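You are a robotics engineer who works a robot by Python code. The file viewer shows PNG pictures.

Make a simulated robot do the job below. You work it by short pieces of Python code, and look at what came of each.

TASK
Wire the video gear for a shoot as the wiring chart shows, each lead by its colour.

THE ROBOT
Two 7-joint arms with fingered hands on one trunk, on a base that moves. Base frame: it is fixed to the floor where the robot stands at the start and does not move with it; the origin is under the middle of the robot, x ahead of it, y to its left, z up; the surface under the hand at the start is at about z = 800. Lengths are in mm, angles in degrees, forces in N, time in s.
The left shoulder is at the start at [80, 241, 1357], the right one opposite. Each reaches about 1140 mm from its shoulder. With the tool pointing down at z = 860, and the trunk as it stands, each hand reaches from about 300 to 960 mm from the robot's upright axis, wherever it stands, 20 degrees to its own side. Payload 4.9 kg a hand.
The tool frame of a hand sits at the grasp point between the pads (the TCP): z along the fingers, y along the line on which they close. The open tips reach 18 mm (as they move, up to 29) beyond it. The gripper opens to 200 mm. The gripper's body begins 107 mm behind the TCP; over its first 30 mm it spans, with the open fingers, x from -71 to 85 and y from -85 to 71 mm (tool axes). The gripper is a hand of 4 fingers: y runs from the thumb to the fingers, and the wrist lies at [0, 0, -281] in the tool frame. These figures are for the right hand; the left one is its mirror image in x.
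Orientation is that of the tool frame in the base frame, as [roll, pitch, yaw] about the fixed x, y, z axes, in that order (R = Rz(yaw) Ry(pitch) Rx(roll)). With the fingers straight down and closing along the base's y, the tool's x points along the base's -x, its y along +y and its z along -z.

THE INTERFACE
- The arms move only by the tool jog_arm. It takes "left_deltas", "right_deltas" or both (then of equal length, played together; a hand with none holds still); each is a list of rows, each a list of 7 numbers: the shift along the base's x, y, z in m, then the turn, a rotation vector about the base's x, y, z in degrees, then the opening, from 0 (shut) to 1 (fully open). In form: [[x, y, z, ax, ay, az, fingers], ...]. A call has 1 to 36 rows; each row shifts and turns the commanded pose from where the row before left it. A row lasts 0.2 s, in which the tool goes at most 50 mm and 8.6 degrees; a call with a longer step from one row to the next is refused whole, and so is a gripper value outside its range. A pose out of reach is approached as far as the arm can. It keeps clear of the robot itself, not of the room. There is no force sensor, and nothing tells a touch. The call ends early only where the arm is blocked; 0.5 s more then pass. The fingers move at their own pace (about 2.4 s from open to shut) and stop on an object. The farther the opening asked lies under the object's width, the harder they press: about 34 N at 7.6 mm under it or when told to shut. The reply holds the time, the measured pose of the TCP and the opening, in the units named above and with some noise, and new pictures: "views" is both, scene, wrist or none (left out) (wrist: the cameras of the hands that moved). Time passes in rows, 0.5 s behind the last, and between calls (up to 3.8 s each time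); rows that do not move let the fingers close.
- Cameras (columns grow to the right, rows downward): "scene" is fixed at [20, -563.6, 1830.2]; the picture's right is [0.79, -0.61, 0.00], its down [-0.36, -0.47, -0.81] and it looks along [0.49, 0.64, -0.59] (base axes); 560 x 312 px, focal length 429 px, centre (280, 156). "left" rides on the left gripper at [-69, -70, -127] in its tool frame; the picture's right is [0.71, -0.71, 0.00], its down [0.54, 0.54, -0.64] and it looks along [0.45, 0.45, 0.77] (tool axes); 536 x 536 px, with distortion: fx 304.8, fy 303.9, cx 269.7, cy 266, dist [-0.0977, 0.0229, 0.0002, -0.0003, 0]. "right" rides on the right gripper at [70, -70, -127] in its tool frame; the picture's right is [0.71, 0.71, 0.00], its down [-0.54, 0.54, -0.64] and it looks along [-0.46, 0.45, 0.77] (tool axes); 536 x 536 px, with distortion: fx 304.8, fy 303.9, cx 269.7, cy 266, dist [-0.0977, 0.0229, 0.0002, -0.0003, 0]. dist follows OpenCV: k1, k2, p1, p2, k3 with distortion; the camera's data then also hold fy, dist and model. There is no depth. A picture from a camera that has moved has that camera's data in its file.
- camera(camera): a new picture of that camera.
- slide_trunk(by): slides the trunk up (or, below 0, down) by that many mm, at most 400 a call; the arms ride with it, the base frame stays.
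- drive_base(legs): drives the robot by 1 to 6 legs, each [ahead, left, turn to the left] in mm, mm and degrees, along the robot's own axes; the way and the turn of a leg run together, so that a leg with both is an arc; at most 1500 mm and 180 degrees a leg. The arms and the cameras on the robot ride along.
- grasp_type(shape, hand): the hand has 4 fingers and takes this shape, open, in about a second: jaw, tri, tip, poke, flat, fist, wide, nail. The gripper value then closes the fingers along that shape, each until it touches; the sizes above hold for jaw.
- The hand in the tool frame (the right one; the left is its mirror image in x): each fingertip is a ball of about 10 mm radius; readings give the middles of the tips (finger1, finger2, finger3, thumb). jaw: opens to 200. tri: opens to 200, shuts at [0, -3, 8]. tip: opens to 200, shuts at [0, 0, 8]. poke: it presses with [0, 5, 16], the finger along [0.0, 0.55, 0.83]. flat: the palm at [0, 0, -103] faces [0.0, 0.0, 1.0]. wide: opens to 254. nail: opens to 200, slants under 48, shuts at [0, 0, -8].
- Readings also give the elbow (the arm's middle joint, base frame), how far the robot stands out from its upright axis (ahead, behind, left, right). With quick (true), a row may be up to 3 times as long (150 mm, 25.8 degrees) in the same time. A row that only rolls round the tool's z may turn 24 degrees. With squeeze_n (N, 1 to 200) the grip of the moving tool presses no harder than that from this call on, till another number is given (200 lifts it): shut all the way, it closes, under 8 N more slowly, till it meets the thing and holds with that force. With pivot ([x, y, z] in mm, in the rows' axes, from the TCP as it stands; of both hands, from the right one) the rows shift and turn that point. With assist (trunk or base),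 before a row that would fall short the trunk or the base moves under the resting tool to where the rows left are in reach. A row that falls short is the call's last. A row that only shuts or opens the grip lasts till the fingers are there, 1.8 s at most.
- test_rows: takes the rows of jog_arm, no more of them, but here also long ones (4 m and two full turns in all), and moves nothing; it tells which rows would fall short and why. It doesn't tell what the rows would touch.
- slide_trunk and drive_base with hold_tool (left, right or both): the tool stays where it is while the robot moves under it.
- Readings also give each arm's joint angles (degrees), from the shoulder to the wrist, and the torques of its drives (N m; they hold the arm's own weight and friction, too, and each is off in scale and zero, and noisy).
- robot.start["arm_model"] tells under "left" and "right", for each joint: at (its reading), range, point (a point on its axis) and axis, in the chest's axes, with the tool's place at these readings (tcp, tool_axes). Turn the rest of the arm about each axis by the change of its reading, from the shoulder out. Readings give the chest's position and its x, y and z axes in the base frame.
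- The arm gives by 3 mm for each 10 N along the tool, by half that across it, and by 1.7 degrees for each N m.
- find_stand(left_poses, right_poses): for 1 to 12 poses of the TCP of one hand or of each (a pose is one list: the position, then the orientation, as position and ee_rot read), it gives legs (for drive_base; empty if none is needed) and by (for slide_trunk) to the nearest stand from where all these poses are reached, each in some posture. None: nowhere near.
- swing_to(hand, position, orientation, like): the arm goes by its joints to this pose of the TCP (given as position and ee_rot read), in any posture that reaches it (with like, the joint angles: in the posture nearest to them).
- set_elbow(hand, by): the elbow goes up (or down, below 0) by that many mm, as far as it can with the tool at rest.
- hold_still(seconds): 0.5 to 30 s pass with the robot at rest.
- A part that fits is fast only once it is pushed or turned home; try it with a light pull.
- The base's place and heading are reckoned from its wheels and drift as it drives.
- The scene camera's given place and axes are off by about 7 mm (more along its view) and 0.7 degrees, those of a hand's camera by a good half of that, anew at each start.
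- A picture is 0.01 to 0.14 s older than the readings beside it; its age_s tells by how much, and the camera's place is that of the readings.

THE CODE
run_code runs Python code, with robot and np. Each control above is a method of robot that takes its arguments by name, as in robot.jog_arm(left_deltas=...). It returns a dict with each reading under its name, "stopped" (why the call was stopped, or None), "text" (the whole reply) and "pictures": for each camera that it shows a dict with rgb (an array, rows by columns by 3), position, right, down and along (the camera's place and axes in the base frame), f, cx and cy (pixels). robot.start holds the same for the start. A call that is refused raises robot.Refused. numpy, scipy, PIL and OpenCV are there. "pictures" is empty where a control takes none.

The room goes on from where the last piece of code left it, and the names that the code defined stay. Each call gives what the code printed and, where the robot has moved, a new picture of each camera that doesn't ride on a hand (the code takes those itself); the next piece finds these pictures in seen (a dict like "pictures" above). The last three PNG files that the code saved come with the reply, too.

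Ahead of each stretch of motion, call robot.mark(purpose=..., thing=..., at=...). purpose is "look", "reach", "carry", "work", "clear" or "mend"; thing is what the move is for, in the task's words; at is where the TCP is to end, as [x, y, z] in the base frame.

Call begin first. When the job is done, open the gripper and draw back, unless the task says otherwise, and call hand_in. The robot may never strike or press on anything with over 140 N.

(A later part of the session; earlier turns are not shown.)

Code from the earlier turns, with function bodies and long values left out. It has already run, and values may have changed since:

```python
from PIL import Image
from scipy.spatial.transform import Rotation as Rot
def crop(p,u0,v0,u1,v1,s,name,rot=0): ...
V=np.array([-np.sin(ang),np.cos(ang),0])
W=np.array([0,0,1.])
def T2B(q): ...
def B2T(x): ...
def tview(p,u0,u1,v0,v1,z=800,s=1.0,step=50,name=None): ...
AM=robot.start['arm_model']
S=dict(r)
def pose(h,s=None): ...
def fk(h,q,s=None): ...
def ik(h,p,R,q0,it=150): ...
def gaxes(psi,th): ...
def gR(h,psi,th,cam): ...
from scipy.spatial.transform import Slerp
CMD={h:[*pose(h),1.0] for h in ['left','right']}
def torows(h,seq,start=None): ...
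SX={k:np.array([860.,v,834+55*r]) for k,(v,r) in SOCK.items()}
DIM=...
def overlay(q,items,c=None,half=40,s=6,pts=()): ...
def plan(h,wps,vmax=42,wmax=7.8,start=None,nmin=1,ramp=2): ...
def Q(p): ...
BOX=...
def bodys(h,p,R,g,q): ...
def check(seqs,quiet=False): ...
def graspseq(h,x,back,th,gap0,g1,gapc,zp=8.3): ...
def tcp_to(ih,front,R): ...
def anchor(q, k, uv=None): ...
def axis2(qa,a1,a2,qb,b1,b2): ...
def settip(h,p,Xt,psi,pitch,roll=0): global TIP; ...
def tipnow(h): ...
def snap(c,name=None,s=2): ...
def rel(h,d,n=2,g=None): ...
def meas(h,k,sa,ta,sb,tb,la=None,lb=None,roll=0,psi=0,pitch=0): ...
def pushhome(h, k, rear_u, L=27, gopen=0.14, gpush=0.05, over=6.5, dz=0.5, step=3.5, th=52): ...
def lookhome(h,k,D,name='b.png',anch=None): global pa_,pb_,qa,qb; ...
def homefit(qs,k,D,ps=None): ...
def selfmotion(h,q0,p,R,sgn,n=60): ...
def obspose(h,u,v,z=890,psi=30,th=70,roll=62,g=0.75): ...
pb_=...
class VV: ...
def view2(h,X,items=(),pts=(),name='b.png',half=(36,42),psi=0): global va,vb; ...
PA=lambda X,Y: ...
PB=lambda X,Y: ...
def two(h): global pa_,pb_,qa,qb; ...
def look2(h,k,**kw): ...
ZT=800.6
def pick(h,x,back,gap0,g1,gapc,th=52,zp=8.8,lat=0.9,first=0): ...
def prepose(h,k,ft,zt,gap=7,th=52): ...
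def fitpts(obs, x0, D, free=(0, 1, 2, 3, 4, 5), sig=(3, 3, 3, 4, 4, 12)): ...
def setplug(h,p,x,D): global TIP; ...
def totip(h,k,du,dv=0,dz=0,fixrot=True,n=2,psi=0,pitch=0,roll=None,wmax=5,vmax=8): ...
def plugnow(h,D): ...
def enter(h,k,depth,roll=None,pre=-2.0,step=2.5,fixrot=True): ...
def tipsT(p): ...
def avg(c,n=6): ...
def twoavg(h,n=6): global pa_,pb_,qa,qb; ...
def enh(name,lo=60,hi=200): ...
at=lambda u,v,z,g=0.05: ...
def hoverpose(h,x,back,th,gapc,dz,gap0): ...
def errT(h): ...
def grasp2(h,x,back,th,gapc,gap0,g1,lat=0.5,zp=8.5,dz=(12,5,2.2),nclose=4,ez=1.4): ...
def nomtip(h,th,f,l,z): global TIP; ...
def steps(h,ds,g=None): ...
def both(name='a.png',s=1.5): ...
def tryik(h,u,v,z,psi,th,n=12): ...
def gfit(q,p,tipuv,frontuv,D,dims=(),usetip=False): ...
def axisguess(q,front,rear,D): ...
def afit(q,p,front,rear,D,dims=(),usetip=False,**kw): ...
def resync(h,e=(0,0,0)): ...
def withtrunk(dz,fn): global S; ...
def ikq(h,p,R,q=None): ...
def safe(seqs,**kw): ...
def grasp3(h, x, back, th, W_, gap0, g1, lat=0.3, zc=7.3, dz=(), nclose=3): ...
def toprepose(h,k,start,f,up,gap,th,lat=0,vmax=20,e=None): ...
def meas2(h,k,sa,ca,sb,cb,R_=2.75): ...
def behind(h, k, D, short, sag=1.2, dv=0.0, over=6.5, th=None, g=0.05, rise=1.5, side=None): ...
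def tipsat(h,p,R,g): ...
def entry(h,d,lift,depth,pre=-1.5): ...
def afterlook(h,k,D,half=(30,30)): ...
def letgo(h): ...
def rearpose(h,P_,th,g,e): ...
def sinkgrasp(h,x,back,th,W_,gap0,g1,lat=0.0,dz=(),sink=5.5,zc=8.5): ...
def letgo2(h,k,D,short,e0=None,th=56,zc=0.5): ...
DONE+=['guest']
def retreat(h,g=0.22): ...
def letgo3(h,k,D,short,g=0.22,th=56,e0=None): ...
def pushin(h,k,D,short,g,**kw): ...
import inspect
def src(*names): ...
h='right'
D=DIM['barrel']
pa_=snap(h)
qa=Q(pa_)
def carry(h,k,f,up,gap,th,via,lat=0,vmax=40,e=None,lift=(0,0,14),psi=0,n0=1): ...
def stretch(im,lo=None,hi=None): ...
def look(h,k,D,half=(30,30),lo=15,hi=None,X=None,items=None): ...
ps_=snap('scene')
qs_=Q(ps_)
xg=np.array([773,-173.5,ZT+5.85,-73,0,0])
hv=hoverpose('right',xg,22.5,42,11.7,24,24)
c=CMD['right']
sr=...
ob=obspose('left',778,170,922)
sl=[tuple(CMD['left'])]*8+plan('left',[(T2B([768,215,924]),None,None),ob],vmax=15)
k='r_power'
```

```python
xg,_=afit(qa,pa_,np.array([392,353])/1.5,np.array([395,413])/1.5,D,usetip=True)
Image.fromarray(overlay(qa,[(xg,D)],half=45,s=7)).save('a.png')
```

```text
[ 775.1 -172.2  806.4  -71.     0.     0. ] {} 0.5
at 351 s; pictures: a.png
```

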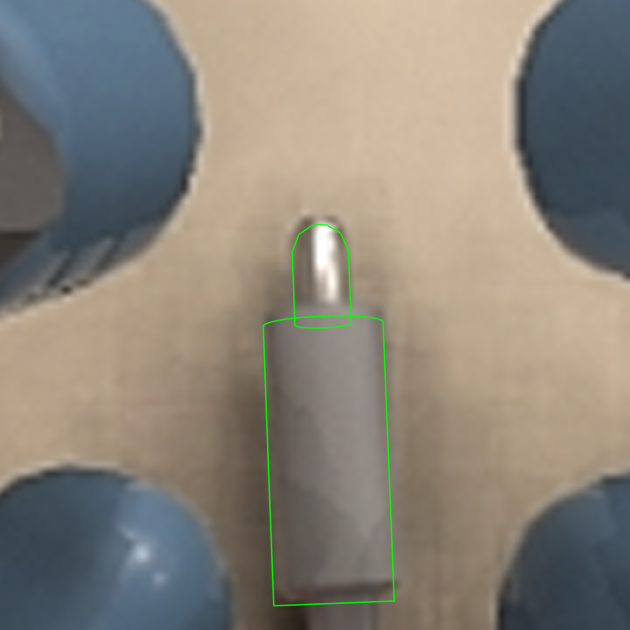

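```python
xg[:3]+=B2T(gaxes(xg[3],0)[0])*1.1
s=grasp3(h,xg,22.8,42,11.7,17,0.04,dz=(15,8,3),nclose=4)
robot.mark(purpose='reach',thing='grey lead, second plug',at=s[-1][0].tolist())
safe({h:s},squeeze_n=20)
print(S['right_fingertips']); pa_=snap(h); qa=Q(pa_); print(tipsT(pa_).round(1)); 
Image.fromarray(overlay(qa,[(xg,D)],half=60,s=6)).save('a.png')
```

```text
7 rows {'table': (-0.5, ('right', 'tip', 2))}
right T [ 770.6 -158.7  825.6] err [-1.3 -1.5  0.2] rerr [-0.11 -0.05 -0.01] gap 19.2 q [-0.6, 81.8, -113.1, 67.4, 60.1, -95.1, -88.8] elbowT [ 480. -284. 1205.] t 352.8 stop None
[[7.6, -0.1, 1.6], [4.2, 12.4, 5.4], [-11.7, -2.5, 4.4], [0.0, -11.6, 3.1]]
[[ 767.3 -165.2  828.1]
 [ 759.3 -161.9  817.7]
 [ 779.5 -153.6  818. ]
 [ 781.1 -163.7  828.8]]
at 353 s; pictures: scene, a.png
```

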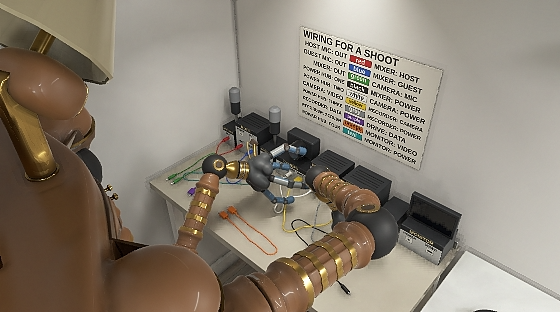

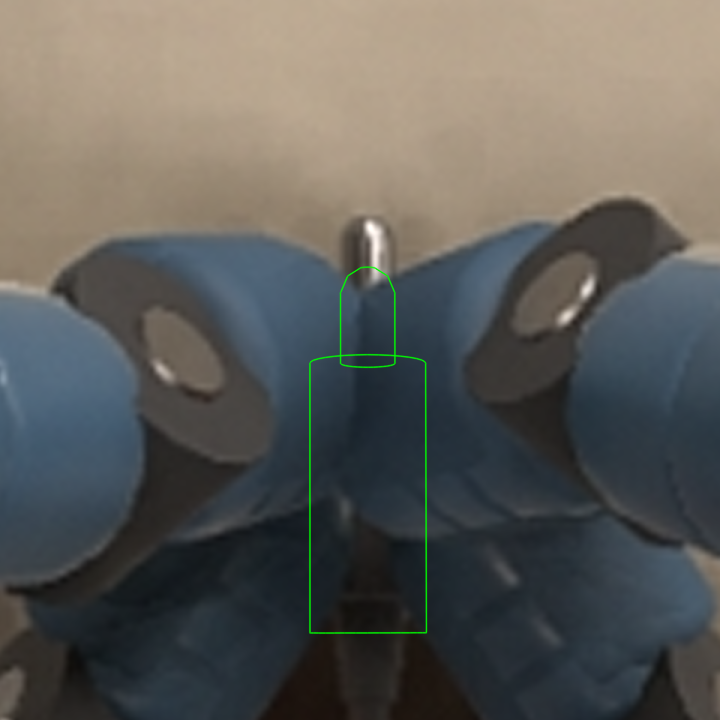

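```python
s=carry(h,k,28.7,-11,6,42,[([755,-130,872],0.3),([760,-45,905],0.85)],e=np.array([0,0,0.8]),lat=-0.5)
robot.mark(purpose='carry',thing='grey lead to the recorder POWER socket',at=s[-1][0].tolist())
safe({h:s})
look(h,k,D,half=(22,24),X=T2B(SX[k]+[-10,0,0]),items=[]); both()
```

```text
14 rows {}
right T [821.5   2.  906.2] err [ 0.5 -0.1  0.8] rerr [ 0.2   0.13 -0.31] gap 17.7 q [6.1, 94.6, -117.2, 90.7, 46.2, -58.8, -127.4] elbowT [ 478. -340. 1303.] t 356.3 stop None
[[7.7, 0.0, 2.3], [4.2, 12.4, 5.4], [-12.1, -2.9, 4.1], [0.8, -11.1, 4.1]]
[[827.1, -3.5, 908.1], [820.8, -9.7, 898.3], [819.5, 12.6, 898.8], [830.6, 9.2, 908.8]]
at 357 s; pictures: scene, b.png, a.png
```

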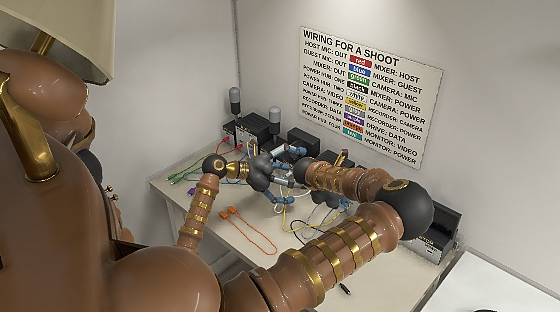

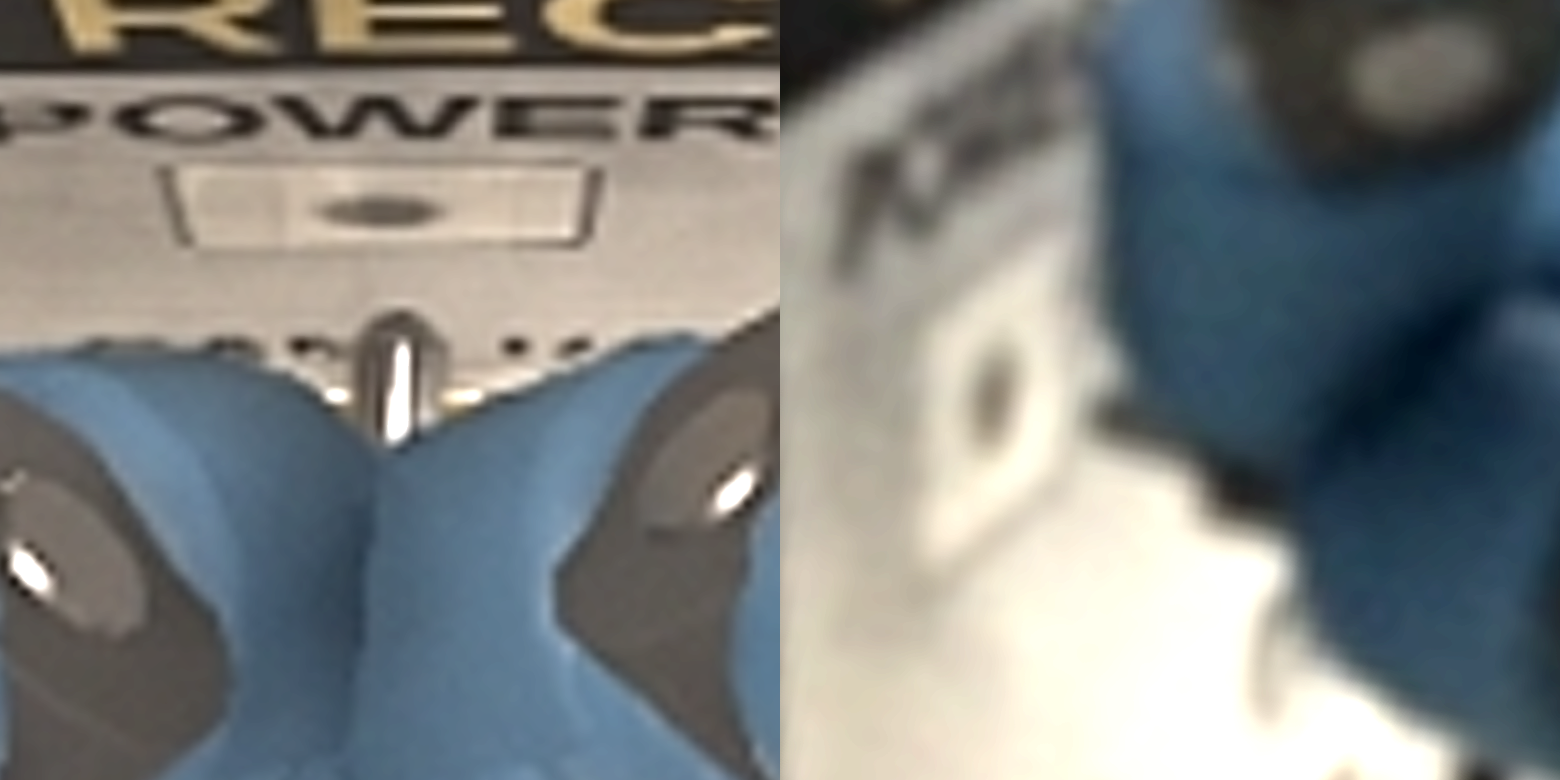

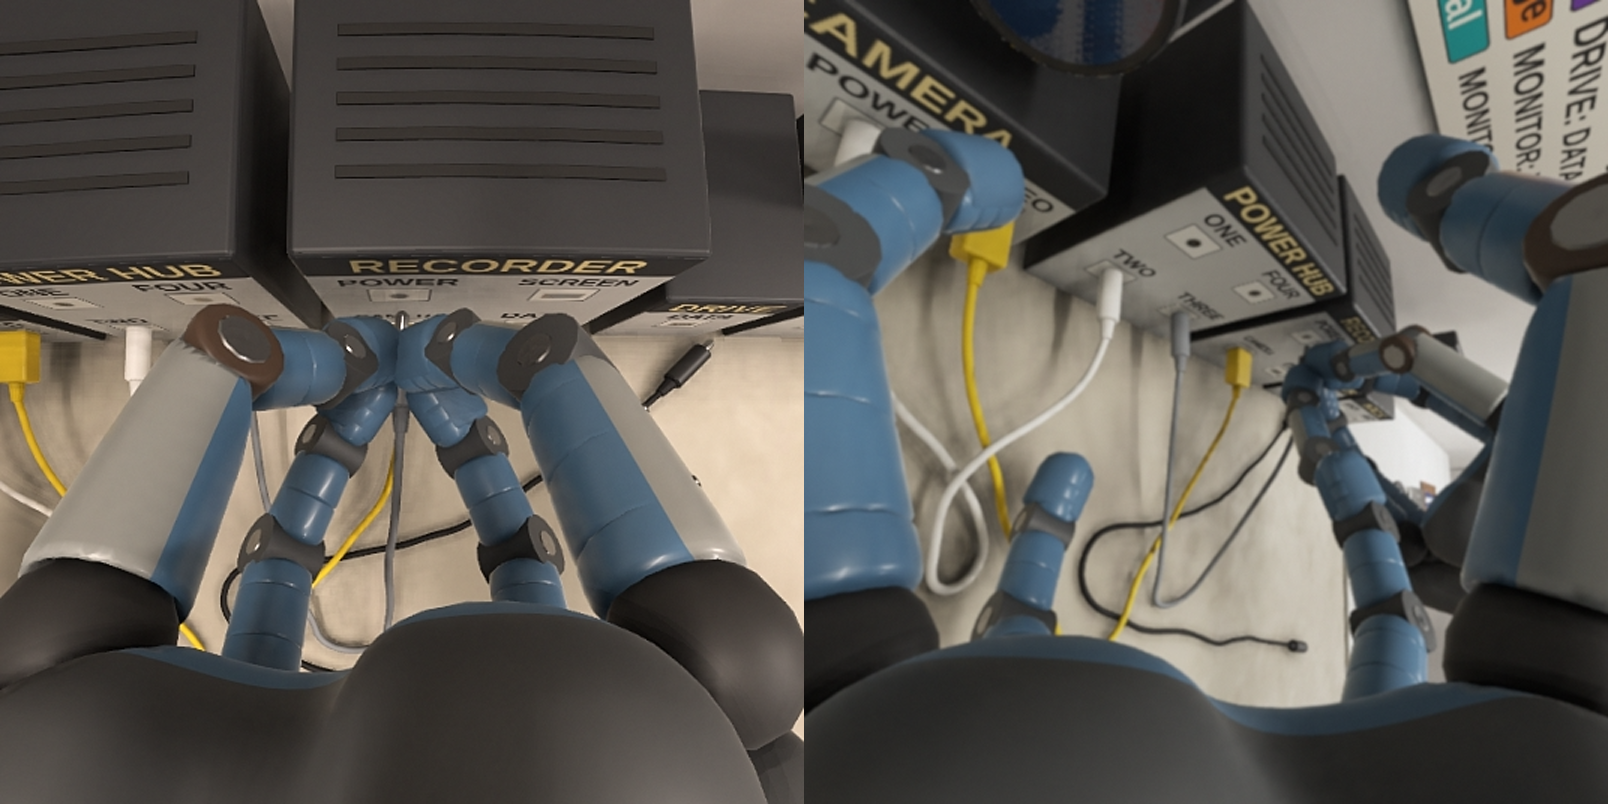

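```python
d=meas2(h,k,(383,211),(399,354),(994,394),(1125,400))
if abs(d[1])<2.5 and abs(d[2])<2.5:
    s=entry(h,d,4.5,12)
    robot.mark(purpose='work',thing='grey lead into the recorder POWER socket',at=s[-1][0].tolist())
    safe({h:s})
    look(h,k,D)
```

```text
anchor r_power [0.69 0.7 ] 1.0
anchor r_power [1.65 1.24] 1.0
tip-socket [-5.66 -0.9   0.4 ] [array([-0., -0.]), array([-0.,  0.])] tip-tcp [ 28.6  -1.3 -10.6]
7 rows {'dev': (-5.9, ('right', 'rec', 'tip', 6))}
right T [834.7   2.1 909.3] err [-4.   1.2 -0.2] rerr [0.36 0.25 0.09] gap 17.6 q [5.6, 94.5, -116.9, 88.0, 47.9, -57.4, -129.9] elbowT [ 477. -333. 1301.] t 358.5 stop None
[[7.7, 0.0, 2.3], [3.1, 13.4, 4.3], [-12.1, -2.9, 4.1], [0.8, -11.1, 4.1]]
[[840.3, -3.3, 911.2], [832.2, -9.5, 901.2], [832.6, 12.8, 902.0], [843.7, 9.4, 911.9]]
at 359 s; pictures: scene, b.png
```

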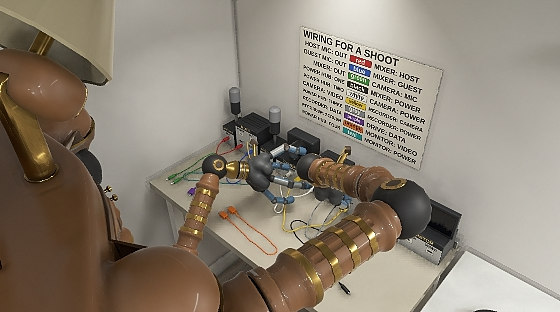

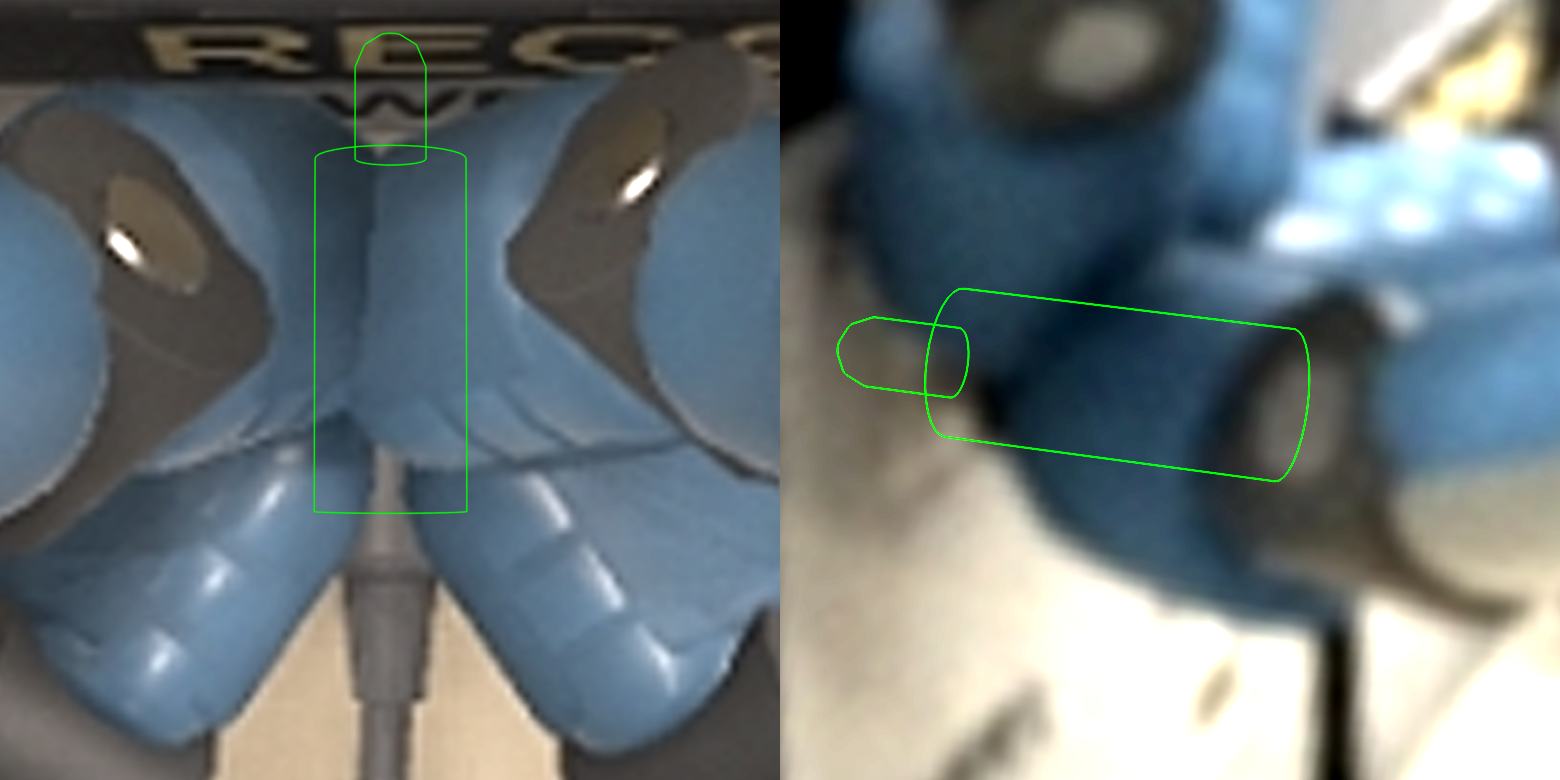

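```python
safe({h:steps(h,[(1.8,-0.3,1.6)])})
safe({h:letgo2(h,k,D,4.0)},squeeze_n=2)
look(h,k,D)
```

```text
1 rows {'dev': (-7.7, ('right', 'rec', 'tip', 0))}
right T [835.9   1.6 910.3] err [-4.7  1.  -0.8] rerr [0.36 0.25 0.09] gap 17.5 q [5.6, 94.6, -116.8, 87.8, 48.2, -57.2, -130.2] elbowT [ 480. -337. 1304.] t 361.4 stop None
5 rows {'dev': (-3.4, ('right', 'rec', 'tip', 0))}
right T [811.1   1.5 912.9] err [-0.6  0.2  1.2] rerr [0.36 0.16 0.01] gap 22.4 q [6.6, 92.4, -120.6, 97.6, 24.9, -66.5, -112.5] elbowT [ 479. -342. 1284.] t 362.9 stop None
[[21.5, 0.1, 7.7], [-0.1, 19.9, 7.4], [-21.3, 0.5, 7.7], [-0.3, -20.4, 8.3]]
[[826.0, -13.9, 921.0], [809.3, -12.4, 897.0], [808.8, 16.3, 895.9], [825.9, 16.1, 920.1]]
at 363 s; pictures: scene, b.png
```

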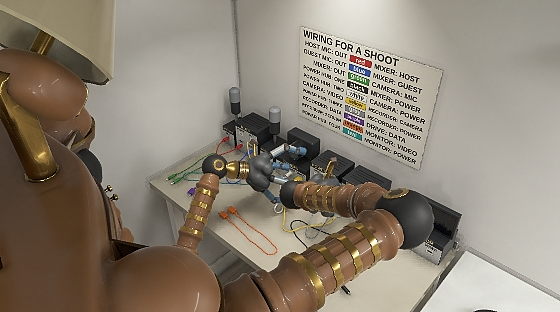

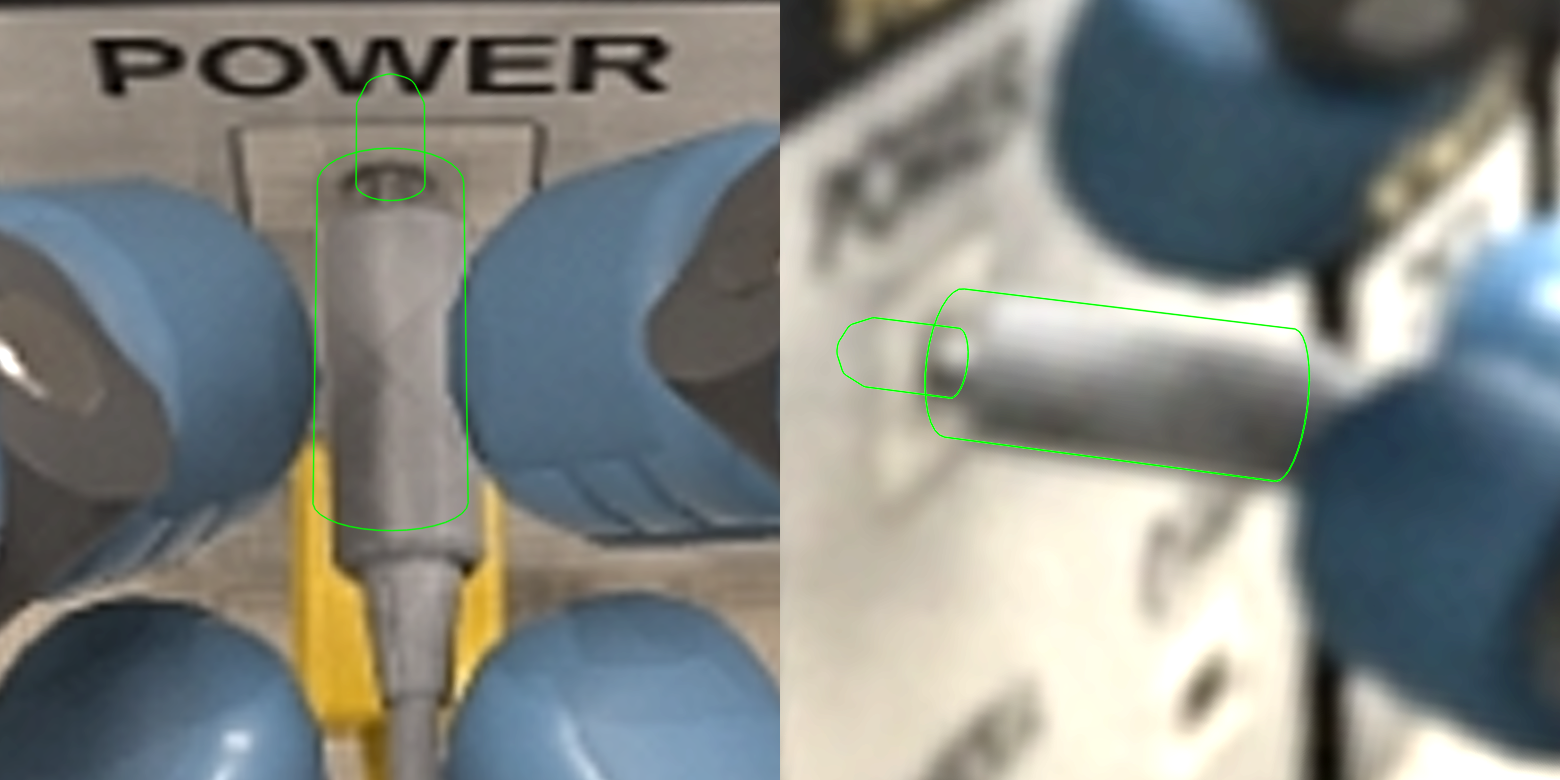

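```python
s=behind(h,k,D,3.5,sag=0.5,dv=-0.3,over=8,rise=1.5,g=0.025)
robot.mark(purpose='work',thing='grey lead into the recorder POWER socket',at=s[-1][0].tolist())
safe({h:s},squeeze_n=200)
look(h,k,D)
ps_=snap('scene'); qs_=Q(ps_); crop(ps_,140,80,480,312,4,'a.png')
```

```text
7 rows {'dev': (6.1, ('right', 'rec', 'tip', 6))}
right T [823.6   0.7 906.6] err [-4.1  1.5 -0.2] rerr [0.29 0.49 0.28] gap 4.6 q [6.3, 91.8, -120.7, 95.2, 25.3, -64.5, -113.6] elbowT [ 478. -342. 1278.] t 365.2 stop None
[[12.9, 0.1, 8.1], [0.3, 16.6, 8.9], [-15.1, 0.3, 9.6], [0.1, -12.2, 9.7]]
[[835.5, -8.4, 909.4], [824.5, -11.2, 892.0], [825.3, 11.3, 892.2], [836.5, 9.3, 908.3]]
at 365 s; pictures: scene, b.png, a.png
```

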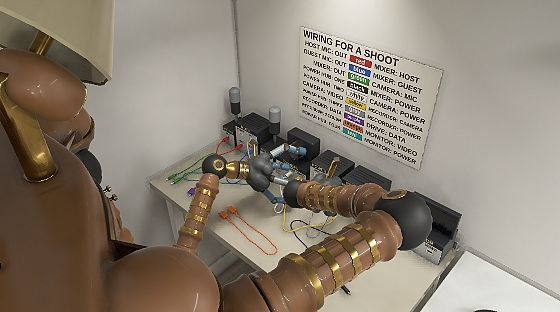

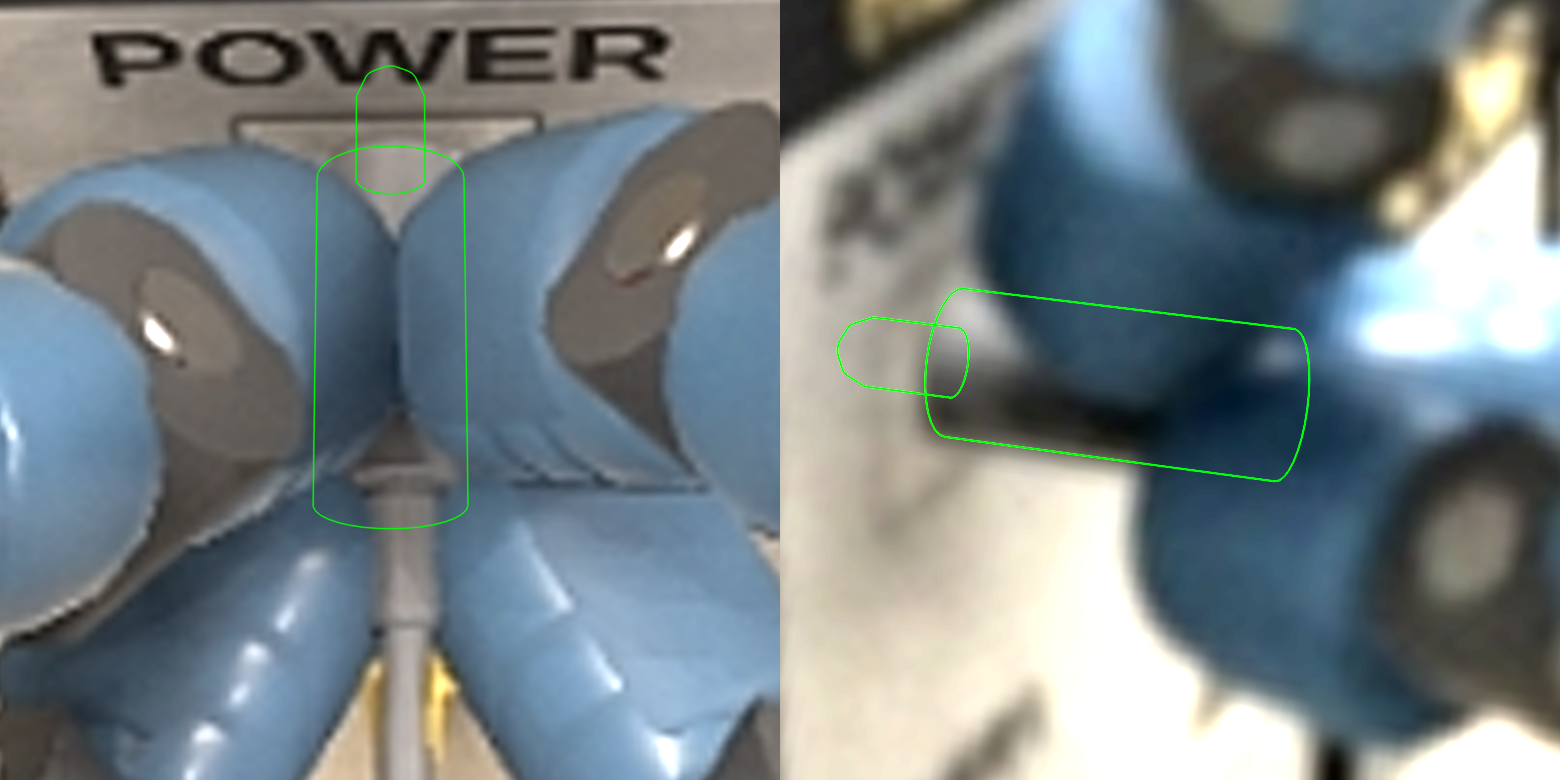

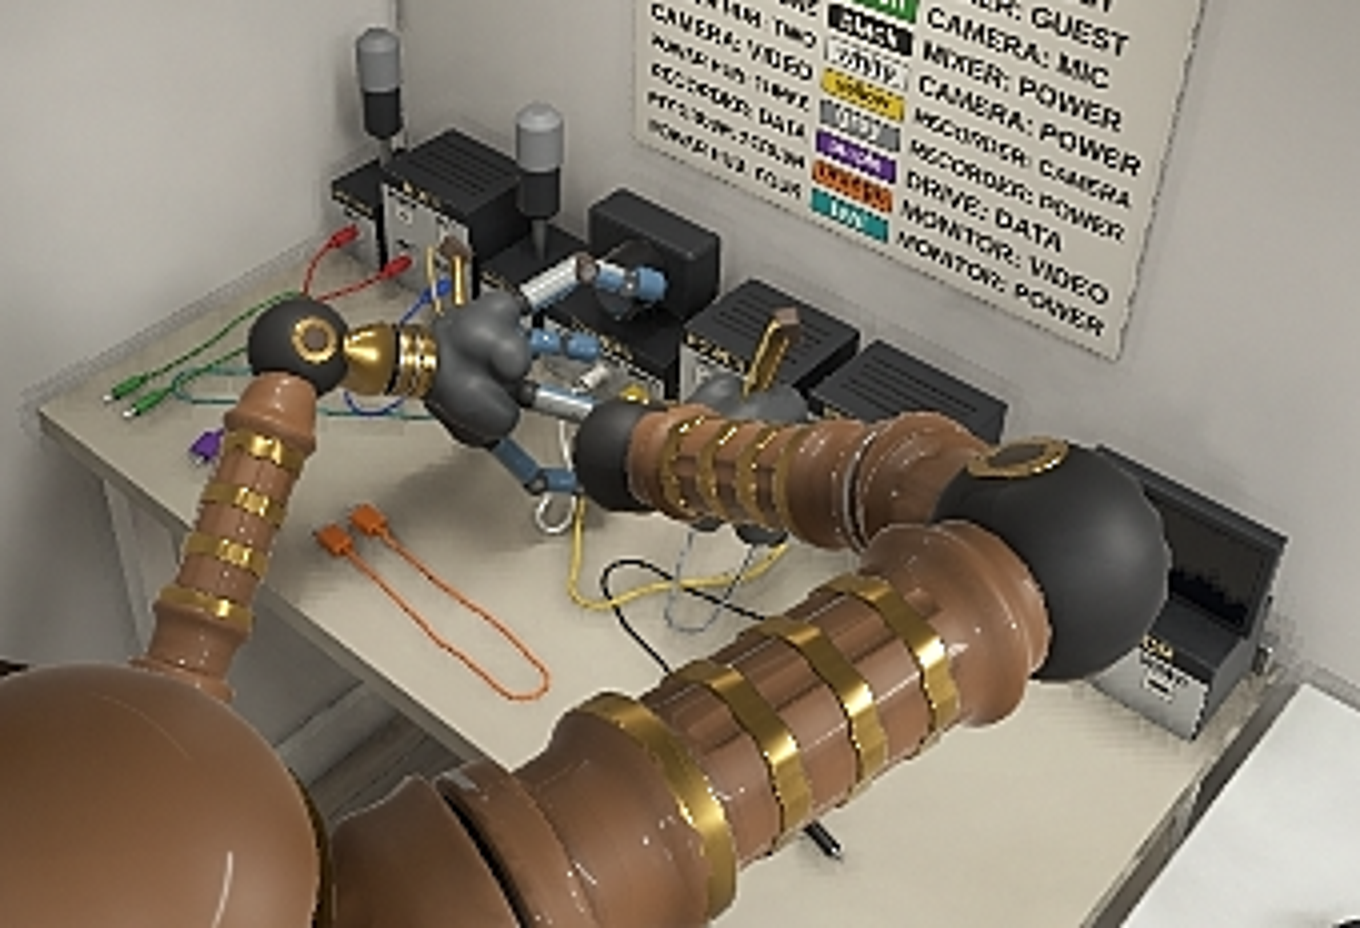

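```python
DONE.append('r_power')
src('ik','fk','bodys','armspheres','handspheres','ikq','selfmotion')
xp=np.array([557,443,ZT+5.5,-166,0,0]); Du=DIM['usb']
gp=hoverpose('left',xp,23.8,48,18.5,0,25.5)
rng=np.random.default_rng(0); lo=np.array(AM['left']['range'])[:,0]; hi=np.array(AM['left']['range'])[:,1]
sols=[]
for i in range(60):
    q,e=ik('left',gp[0],gp[1],lo+(hi-lo)*rng.uniform(.1,.9,7))
    if e<1: sols.append(q)
for q in sorted(sols,key=lambda q:-np.min(np.minimum(q-lo,hi-q)))[:14]:
    nm,X,r_=bodys('left',gp[0],gp[1],0.2,q); print(q.round(0),round(np.min(np.minimum(q-lo,hi-q))), 'wall',round((666-B2T(X)[:,1]-r_).min()))
```

```text
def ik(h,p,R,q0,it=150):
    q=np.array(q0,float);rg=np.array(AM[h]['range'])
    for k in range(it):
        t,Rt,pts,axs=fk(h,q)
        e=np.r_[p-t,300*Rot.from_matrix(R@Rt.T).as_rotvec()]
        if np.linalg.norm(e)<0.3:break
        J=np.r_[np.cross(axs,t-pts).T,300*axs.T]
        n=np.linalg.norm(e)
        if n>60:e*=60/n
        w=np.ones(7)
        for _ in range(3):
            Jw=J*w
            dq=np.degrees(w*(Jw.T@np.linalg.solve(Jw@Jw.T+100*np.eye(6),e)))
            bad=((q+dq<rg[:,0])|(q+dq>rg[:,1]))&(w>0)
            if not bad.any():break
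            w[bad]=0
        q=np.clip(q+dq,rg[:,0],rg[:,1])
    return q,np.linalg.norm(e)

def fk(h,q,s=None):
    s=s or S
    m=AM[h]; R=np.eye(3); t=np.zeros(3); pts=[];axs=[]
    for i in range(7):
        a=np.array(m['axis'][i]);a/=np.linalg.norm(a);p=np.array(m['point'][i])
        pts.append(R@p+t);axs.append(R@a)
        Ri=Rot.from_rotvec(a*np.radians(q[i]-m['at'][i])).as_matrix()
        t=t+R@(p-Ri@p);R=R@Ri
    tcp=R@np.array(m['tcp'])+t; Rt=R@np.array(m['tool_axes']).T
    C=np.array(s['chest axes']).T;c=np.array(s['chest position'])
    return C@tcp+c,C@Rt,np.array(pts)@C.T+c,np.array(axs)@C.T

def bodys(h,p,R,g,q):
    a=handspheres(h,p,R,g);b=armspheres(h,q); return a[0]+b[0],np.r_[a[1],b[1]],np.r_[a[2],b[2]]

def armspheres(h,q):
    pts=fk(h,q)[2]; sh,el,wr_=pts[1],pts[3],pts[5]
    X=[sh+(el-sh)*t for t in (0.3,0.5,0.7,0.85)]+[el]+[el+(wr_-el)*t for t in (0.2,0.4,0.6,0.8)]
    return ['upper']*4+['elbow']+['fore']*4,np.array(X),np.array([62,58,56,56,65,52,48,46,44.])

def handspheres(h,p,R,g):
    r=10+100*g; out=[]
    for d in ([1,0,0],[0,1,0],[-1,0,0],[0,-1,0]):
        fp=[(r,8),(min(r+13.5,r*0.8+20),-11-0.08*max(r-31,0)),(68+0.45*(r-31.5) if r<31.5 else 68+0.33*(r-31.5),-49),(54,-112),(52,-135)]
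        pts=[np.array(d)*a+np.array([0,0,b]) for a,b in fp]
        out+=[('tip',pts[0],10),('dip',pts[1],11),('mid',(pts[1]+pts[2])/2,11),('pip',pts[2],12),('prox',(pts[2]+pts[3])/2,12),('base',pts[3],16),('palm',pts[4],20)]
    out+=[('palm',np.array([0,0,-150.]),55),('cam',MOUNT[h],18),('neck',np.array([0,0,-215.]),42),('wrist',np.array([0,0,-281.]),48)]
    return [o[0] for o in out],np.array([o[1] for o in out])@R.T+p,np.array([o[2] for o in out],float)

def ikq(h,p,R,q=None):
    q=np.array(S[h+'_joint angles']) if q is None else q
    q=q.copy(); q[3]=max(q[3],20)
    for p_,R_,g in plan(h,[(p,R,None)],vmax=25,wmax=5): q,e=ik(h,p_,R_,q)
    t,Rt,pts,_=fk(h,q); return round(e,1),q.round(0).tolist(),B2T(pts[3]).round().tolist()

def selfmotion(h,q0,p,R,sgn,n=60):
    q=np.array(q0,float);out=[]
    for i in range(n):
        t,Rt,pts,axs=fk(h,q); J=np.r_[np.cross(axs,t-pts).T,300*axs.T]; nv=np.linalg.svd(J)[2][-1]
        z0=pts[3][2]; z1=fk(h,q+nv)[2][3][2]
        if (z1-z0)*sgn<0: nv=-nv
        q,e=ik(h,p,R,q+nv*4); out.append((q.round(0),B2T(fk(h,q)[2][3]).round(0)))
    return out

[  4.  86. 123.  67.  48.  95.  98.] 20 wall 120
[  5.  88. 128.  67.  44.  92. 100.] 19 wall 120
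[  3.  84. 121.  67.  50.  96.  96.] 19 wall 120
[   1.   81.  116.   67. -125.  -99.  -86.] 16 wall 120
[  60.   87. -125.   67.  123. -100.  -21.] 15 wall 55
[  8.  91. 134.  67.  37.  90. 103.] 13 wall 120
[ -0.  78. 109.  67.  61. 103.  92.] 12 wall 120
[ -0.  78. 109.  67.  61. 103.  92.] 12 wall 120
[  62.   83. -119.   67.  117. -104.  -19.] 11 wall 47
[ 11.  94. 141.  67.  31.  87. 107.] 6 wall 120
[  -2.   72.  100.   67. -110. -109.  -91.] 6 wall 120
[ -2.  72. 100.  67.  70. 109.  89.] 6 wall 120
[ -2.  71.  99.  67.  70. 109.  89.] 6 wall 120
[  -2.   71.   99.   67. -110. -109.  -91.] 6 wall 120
at 365 s; pictures: none, as the robot has not moved
```

```python
def simpath(h,q,poses,start,show_=True):
    q=np.array(q,float); out=[]
    for i,(p,R,g) in enumerate(plan(h,poses,start=start,vmax=30,wmax=6)):
        q,e=ik(h,p,R,q); nm,X,r_=bodys(h,p,R,g,q)
        out.append(q.copy())
        if show_ and i%3==0: print(B2T(p).round(),round(e,1),q.round(0),B2T(fk(h,q)[2][3]).round(),'wall',round((666-B2T(X)[:,1]-r_).min()))
    print('end',q.round(0)); return out
L_='left'
way=[(T2B([580,440,870]),gR(L_,-150,48,'top'),None),(T2B([690,300,900]),gR(L_,-85,48,'top'),None),(T2B([740,60,900]),gR(L_,-35,48,'top'),None),(T2B([818,-62,854]),gR(L_,0,48,'top'),None)]
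for q0 in ([1,81,116,67,-125,-99,-86],[4,86,123,67,48,95,98]):
    o=simpath('left',q0,way,gp)
```

```text
[575. 446. 836.] 0.2 [   2.   82.  116.   68. -124. -100.  -84.] [ 559.  203. 1208.] wall 111
[588. 430. 872.] 0.0 [   6.   86.  116.   70. -119. -106.  -73.] [ 564.  229. 1238.] wall 69
[618. 391. 880.] 0.0 [   6.   89.  119.   73. -110. -109.  -59.] [ 566.  234. 1257.] wall 61
[648. 353. 889.] 0.0 [   5.   92.  122.   80. -100. -107.  -46.] [ 567.  223. 1283.] wall 68
[678. 315. 897.] 0.0 [   2.   96.  125.   89.  -90. -103.  -35.] [ 565.  199. 1313.] wall 94
[701. 248. 900.] 0.0 [ -5. 102. 129. 102. -77. -95. -26.] [ 554.  141. 1351.] wall 169
[719. 162. 900.] 0.0 [-15. 107. 135. 114. -60. -83. -18.] [ 524.   66. 1392.] wall 282
[736.  77. 900.] 0.0 [-27. 113. 142. 121. -39. -68. -11.] [ 474.   -9. 1428.] wall 411
[772.  10. 881.] 0.0 [-38. 112. 146. 116. -16. -49.  -2.] [ 424.  -75. 1420.] wall 469
[811. -52. 858.] 0.1 [-47. 107. 145. 102.   6. -26.   1.] [ 377. -129. 1382.] wall 485
end [-49. 105. 144.  99.  10. -21.   2.]
[575. 446. 836.] 0.2 [  5.  86. 123.  68.  49.  96.  99.] [ 564.  219. 1236.] wall 111
[588. 430. 872.] 0.0 [  8.  90. 124.  70.  55. 102. 110.] [ 566.  245. 1266.] wall 69
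[618. 391. 880.] 0.0 [  9.  93. 126.  73.  64. 104. 123.] [ 566.  252. 1284.] wall 61
[648. 353. 889.] 0.0 [  8.  96. 128.  79.  74. 102. 135.] [ 566.  243. 1310.] wall 68
[678. 315. 897.] 0.0 [  5. 100. 131.  89.  85.  97. 145.] [ 563.  221. 1341.] wall 94
[701. 248. 900.] 0.0 [ -2. 106. 135. 102.  99.  89. 153.] [ 553.  168. 1380.] wall 169
[719. 162. 900.] 0.0 [-11. 111. 141. 114. 117.  78. 159.] [ 527.   98. 1419.] wall 282
[736.  77. 900.] 0.0 [-24. 115. 145. 121. 141.  66. 166.] [ 480.   11. 1441.] wall 411
[772.  10. 881.] 45.2 [-35. 113. 145. 118. 159.  52. 171.] [ 433.  -59. 1433.] wall 464
[811. -52. 858.] 60.0 [-37. 114. 145. 109. 159.  36. 171.] [ 421.  -68. 1439.] wall 467
end [-38. 114. 145. 107. 159.  33. 171.]
at 365 s; pictures: none, as the robot has not moved
```

```python
def jointcheck(h,q0,q1,g=0.3,n=16,verbose=True):
    o='left' if h=='right' else 'right'; b=bodys(o,CMD[o][0],CMD[o][1],CMD[o][2],np.array(S[o+'_joint angles']))
    for t in np.linspace(0,1,n):
        q=np.array(q0)*(1-t)+np.array(q1)*t; p,R,pts,_=fk(h,q); nm,X,r_=bodys(h,p,R,g,q); Tt=B2T(X)
        dv=min((np.linalg.norm(np.maximum(np.maximum(np.array([bb[0],bb[2],0])-Tt,Tt-np.array([bb[1],bb[3],bb[4]])),0),axis=1)-r_).min() for bb in BOX.values())
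        ar=(np.linalg.norm(X[:,None]-b[1][None],axis=2)-r_[:,None]-b[2][None]).min()
        tb=np.where((Tt[:,0]>470),Tt[:,2]-ZT-r_,999).min()
        print(round(t,2),B2T(p).round(),'z',B2T(R[:,2]).round(2),'elb',B2T(pts[3]).round(),'wall',round((666-Tt[:,1]-r_).min()),'table',round(tb),'dev',round(dv),'arms',round(ar))
hvp=hoverpose('left',xp,23.8,48,18.5,110,25.5)
qh,e=ik('left',hvp[0],hvp[1],[1,86,116,70,-125,-102,-86]); print(qh.round(),e)
jointcheck('left',S['left_joint angles'],qh)
pm=(T2B([690,270,985]),gR('left',-60,55,'top'),0.3)
qm=np.array(ikq('left',pm[0],pm[1])[1]); print(qm); jointcheck('left',qm,qh)
```

```text
[  -2.   90.  112.   76. -131. -102.  -91.] 0.1833704358768465
0.0 [771. 170. 926.] z [ 0.81 -0.47 -0.34] elb [196. 155. 849.] wall 315 table 67 dev 53 arms 64
0.07 [785. 227. 881.] z [ 0.83 -0.33 -0.46] elb [218. 126. 860.] wall 299 table 28 dev 38 arms 116
0.13 [786. 279. 836.] z [ 0.79 -0.2  -0.58] elb [244. 102. 873.] wall 284 table -11 dev 33 arms 170
0.2 [774. 321. 794.] z [ 0.71 -0.09 -0.7 ] elb [272.  81. 890.] wall 270 table -48 dev 43 arms 208
0.27 [754. 354. 756.] z [ 0.6  -0.02 -0.8 ] elb [302.  64. 910.] wall 248 table -78 dev 62 arms 190
0.33 [728. 375. 725.] z [ 0.47  0.02 -0.88] elb [334.  52. 932.] wall 220 table -109 dev 81 arms 169
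0.4 [700. 386. 703.] z [ 0.32  0.02 -0.95] elb [366.  45. 958.] wall 203 table -128 dev 91 arms 137
0.47 [673. 389. 690.] z [ 0.17  0.   -0.99] elb [397.  43. 986.] wall 195 table -135 dev 107 arms 104
0.53 [647. 387. 689.] z [ 0.02 -0.04 -1.  ] elb [ 428.   46. 1016.] wall 195 table -131 dev 125 arms 67
0.6 [626. 383. 698.] z [-0.13 -0.09 -0.99] elb [ 457.   53. 1048.] wall 201 table -125 dev 143 arms 36
0.67 [609. 379. 718.] z [-0.26 -0.13 -0.96] elb [ 484.   64. 1082.] wall 201 table -110 dev 132 arms 17
0.73 [596. 380. 748.] z [-0.37 -0.17 -0.91] elb [ 508.   80. 1118.] wall 189 table -86 dev 117 arms 17
0.8 [587. 386. 786.] z [-0.48 -0.2  -0.85] elb [ 528.   99. 1155.] wall 176 table -53 dev 109 arms 38
0.87 [581. 399. 831.] z [-0.57 -0.21 -0.79] elb [ 544.  121. 1193.] wall 160 table -10 dev 96 arms 72
0.93 [577. 419. 882.] z [-0.65 -0.2  -0.73] elb [ 556.  146. 1232.] wall 141 table 42 dev 93 arms 113
1.0 [573. 447. 939.] z [-0.72 -0.18 -0.67] elb [ 563.  172. 1271.] wall 120 table 102 dev 106 arms 159
[  34.   21.    4.  114.   62. -114.   84.]
0.0 [690. 264. 986.] z [ 0.4  -0.72 -0.57] elb [298. 309. 883.] wall 152 table 147 dev 134 arms 168
0.07 [733. 348. 992.] z [ 0.54 -0.55 -0.64] elb [328. 318. 900.] wall 115 table 150 dev 99 arms 245
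0.13 [ 758.  434. 1001.] z [ 0.63 -0.37 -0.69] elb [358. 323. 919.] wall 80 table 157 dev 76 arms 314
0.2 [ 766.  514. 1010.] z [ 0.66 -0.2  -0.72] elb [386. 326. 940.] wall 48 table 166 dev 85 arms 294
0.27 [ 760.  583. 1013.] z [ 0.64 -0.05 -0.76] elb [413. 325. 963.] wall -1 table 170 dev 71 arms 274
0.33 [ 742.  638. 1008.] z [ 0.59  0.05 -0.81] elb [438. 322. 987.] wall -50 table 169 dev 87 arms 254
0.4 [717. 676. 996.] z [ 0.5   0.11 -0.86] elb [ 461.  315. 1012.] wall -83 table 160 dev 114 arms 234
0.47 [689. 694. 977.] z [ 0.39  0.12 -0.91] elb [ 483.  307. 1038.] wall -100 table 146 dev 136 arms 215
0.53 [661. 694. 954.] z [ 0.26  0.09 -0.96] elb [ 502.  295. 1065.] wall -100 table 128 dev 155 arms 197
0.6 [636. 678. 932.] z [ 0.13  0.02 -0.99] elb [ 519.  282. 1093.] wall -84 table 109 dev 173 arms 181
0.67 [615. 648. 913.] z [-0.01 -0.07 -1.  ] elb [ 533.  267. 1121.] wall -52 table 92 dev 181 arms 168
0.73 [597. 609. 901.] z [-0.16 -0.16 -0.97] elb [ 545.  250. 1150.] wall -35 table 74 dev 190 arms 157
0.8 [584. 565. 898.] z [-0.31 -0.23 -0.92] elb [ 554.  232. 1180.] wall -11 table 65 dev 184 arms 150
0.87 [575. 521. 904.] z [-0.46 -0.26 -0.85] elb [ 560.  213. 1210.] wall 22 table 67 dev 148 arms 148
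0.93 [571. 482. 918.] z [-0.6  -0.25 -0.76] elb [ 563.  193. 1240.] wall 66 table 79 dev 115 arms 151
1.0 [573. 447. 939.] z [-0.72 -0.18 -0.67] elb [ 563.  172. 1271.] wall 120 table 102 dev 106 arms 159
at 365 s; pictures: none, as the robot has not moved
```

```python
ql_=np.array(S['left_joint angles']); p_,R_=pose('left')
o=selfmotion('left',ql_,p_,R_,1,n=90)
for a in o[::6]: print(a)
```

```text
(array([-55.,  15.,  84., 118.,  39., -74., 147.]), array([205., 137., 855.]))
(array([-55.,  29.,  94., 118.,  33., -83., 134.]), array([244.,  49., 893.]))
(array([-52.,  43., 101., 118.,  26., -91., 121.]), array([295., -21., 955.]))
(array([-47.,  57., 108., 118.,  17., -96., 106.]), array([ 351.,  -63., 1032.]))
(array([-42.,  70., 115., 118.,   7., -99.,  92.]), array([ 405.,  -76., 1117.]))
(array([ -35.,   82.,  123.,  118.,   -3., -100.,   77.]), array([ 455.,  -59., 1203.]))
(array([-27.,  93., 132., 118., -13., -98.,  62.]), array([ 496.,  -16., 1282.]))
(array([-17., 102., 142., 118., -22., -93.,  49.]), array([ 526.,   49., 1348.]))
(array([-12., 105., 147., 118., -25., -91.,  43.]), array([ 535.,   82., 1372.]))
(array([-12., 105., 147., 118., -25., -91.,  43.]), array([ 535.,   82., 1372.]))
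(array([-12., 105., 147., 118., -25., -91.,  43.]), array([ 535.,   82., 1372.]))
(array([-12., 105., 147., 118., -25., -91.,  43.]), array([ 535.,   82., 1372.]))
(array([-12., 105., 147., 118., -25., -91.,  43.]), array([ 535.,   82., 1372.]))
(array([-12., 105., 147., 118., -25., -91.,  43.]), array([ 535.,   82., 1372.]))
(array([-12., 105., 147., 118., -25., -91.,  43.]), array([ 535.,   82., 1372.]))
at 365 s; pictures: none, as the robot has not moved
```

```python
def jscore(h,q0,q1,g=0.3,n=14,other=None):
    ps=[];w=tb=dv=ar=999
    for t in np.linspace(0,1,n):
        q=np.array(q0)*(1-t)+np.array(q1)*t; p,R,pts,_=fk(h,q); nm,X,r_=bodys(h,p,R,g,q); Tt=B2T(X); ps.append(p)
        dv=min(dv,min((np.linalg.norm(np.maximum(np.maximum(np.array([bb[0],bb[2],0])-Tt,Tt-np.array([bb[1],bb[3],bb[4]])),0),axis=1)-r_).min() for bb in BOX.values()))
        tb=min(tb,np.where((Tt[:,0]>470),Tt[:,2]-ZT-r_,999).min()); w=min(w,(666-Tt[:,1]-r_).min())
    ps=np.array(ps); a,b=ps[0],ps[-1]; t=np.clip((ps-a)@(b-a)/max((b-a)@(b-a),1),0,1); dev=np.linalg.norm(ps-a-t[:,None]*(b-a),axis=1).max()
    return dict(wall=round(w),table=round(tb),dev=round(dv),off=round(dev),sink=round(min(a[2],b[2])-ps[:,2].min()))
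qo,e=ik('left',hvp[0],hvp[1],[60,87,-125,70,123,-100,-21]); print(qo.round(),e,B2T(fk('left',qo)[2][3]).round())
o=simpath('left',[60,87,-125,67,123,-100,-21],way,gp)
print('direct',jscore('left',ql_,qo))
o=selfmotion('left',ql_,p_,R_,-1,n=3)
# self-motion round the outer side at the present pose
def swivel(h,q0,p,R,d3,n=80):
    q=np.array(q0,float);out=[]
    for i in range(n):
        t,Rt,pts,axs=fk(h,q); J=np.r_[np.cross(axs,t-pts).T,300*axs.T]; nv=np.linalg.svd(J)[2][-1]
        if nv[2]*d3<0: nv=-nv
        q,e=ik(h,p,R,q+nv*5); out.append((q.round(0),B2T(fk(h,q)[2][3]).round(0)))
    return out
for a in swivel('left',ql_,p_,R_,-1,n=100)[::8]: print(a)
```

```text
[  64.   96. -121.   76.  128. -104.  -17.] 0.011249696192034043 [ 411.  564. 1311.]
[575. 446. 836.] 0.2 [  61.   87. -125.   68.  124. -100.  -19.] [ 423.  551. 1241.] wall 50
[588. 430. 872.] 0.0 [  66.   89. -121.   70.  133.  -97.   -6.] [ 395.  577. 1257.] wall 24
[618. 391. 880.] 0.0 [  69.   89. -119.   73.  140.  -88.    8.] [ 377.  590. 1257.] wall 11
[648. 353. 889.] 0.0 [  73.   89. -118.   80.  145.  -75.   22.] [ 352.  607. 1262.] wall -6
[678. 315. 897.] 0.0 [  76.   91. -117.   89.  147.  -58.   36.] [ 329.  621. 1273.] wall -20
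[701. 248. 900.] 0.0 [  76.   94. -120.  102.  147.  -33.   52.] [ 331.  620. 1299.] wall -19
[719. 162. 900.] 0.0 [  64.  104. -130.  114.  150.   -0.   72.] [ 398.  566. 1365.] wall 35
[736.  77. 900.] 0.2 [  39.  115. -145.  121.  163.   31.   92.] [ 496.  411. 1441.] wall 190
[772.  10. 881.] 60.0 [  34.  107. -145.  115.  163.   41.  102.] [ 528.  381. 1381.] wall 220
[811. -52. 858.] 60.0 [  29.  100. -145.  107.  163.   47.  108.] [ 547.  348. 1333.] wall 253
end [  28.  100. -145.  107.  163.   47.  108.]
direct {'wall': 37, 'table': 67, 'dev': 50, 'off': 574, 'sink': 0}
(array([-52.,  11.,  79., 118.,  40., -72., 150.]), array([197., 163., 848.]))
(array([-28.,   4.,  50., 118.,  42., -66., 157.]), array([184., 214., 842.]))
(array([ -0.,   3.,  21., 118.,  42., -65., 158.]), array([181., 228., 841.]))
(array([ 27.,   3.,  -8., 118.,  42., -64., 160.]), array([179., 238., 841.]))
(array([ 55.,   3., -36., 118.,  42., -63., 161.]), array([177., 250., 842.]))
(array([ 82.,   6., -66., 118.,  43., -60., 164.]), array([174., 275., 843.]))
(array([ 94.,  14., -84., 118.,  43., -54., 172.]), array([170., 336., 854.]))
(array([ 94.,  14., -84., 118.,  43., -54., 172.]), array([170., 336., 854.]))
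(array([ 94.,  14., -84., 118.,  43., -54., 172.]), array([170., 336., 854.]))
(array([ 94.,  14., -84., 118.,  43., -54., 172.]), array([170., 336., 854.]))
(array([ 94.,  14., -84., 118.,  43., -54., 172.]), array([170., 336., 854.]))
(array([ 94.,  14., -84., 118.,  43., -54., 172.]), array([170., 336., 854.]))
(array([ 94.,  14., -84., 118.,  43., -54., 172.]), array([170., 336., 854.]))
at 365 s; pictures: none, as the robot has not moved
```

```python
def trial(h,wps,**kw):
    s=plan(h,wps,**kw); q=np.array(S[h+'_joint angles']); em=0
    for p,R,g in s: q,e=ik(h,p,R,q); em=max(em,e)
    t=robot.test_rows(**{h+'_deltas':torows(h,s[:36])})['text']
    print(len(s),'rows; my ik',round(em,1),q.round(0),'|',t[:600]); return s
hv=hoverpose('left',xp,23.8,48,18.5,30,25.5)
for mid in ([(700,300,960,-40,50),(620,430,930,-110,30)],[(720,330,960,0,30),(660,430,950,-90,10)],[(720,330,960,20,30),(660,430,950,-70,0),(600,440,900,-150,25)]):
    s=trial('left',[(T2B(m[:3]),gR('left',m[3],m[4],'top'),0.3) for m in mid]+[hv],vmax=45,wmax=8.3)
```

```text
26 rows; my ik 0.2 [  67.   77. -104.   70.  106. -115.  -13.] | every row is in reach
left fingertips at the last pose, as now bent (base frame): [[470.0, 465.0, 898.0], [542.0, 497.0, 810.0], [495.0, 606.0, 811.0], [422.0, 574.0, 899.0]]
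30 rows; my ik 0.1 [  -3.   69.   92.   70. -106. -114.  -95.] | every row is in reach
left fingertips at the last pose, as now bent (base frame): [[469.0, 465.0, 897.0], [542.0, 497.0, 809.0], [495.0, 606.0, 810.0], [422.0, 574.0, 898.0]]
33 rows; my ik 0.3 [  -3.   69.   92.   70. -106. -115.  -95.] | every row is in reach
left fingertips at the last pose, as now bent (base frame): [[470.0, 466.0, 897.0], [542.0, 498.0, 809.0], [495.0, 607.0, 809.0], [422.0, 574.0, 898.0]]
at 365 s; pictures: scene
```

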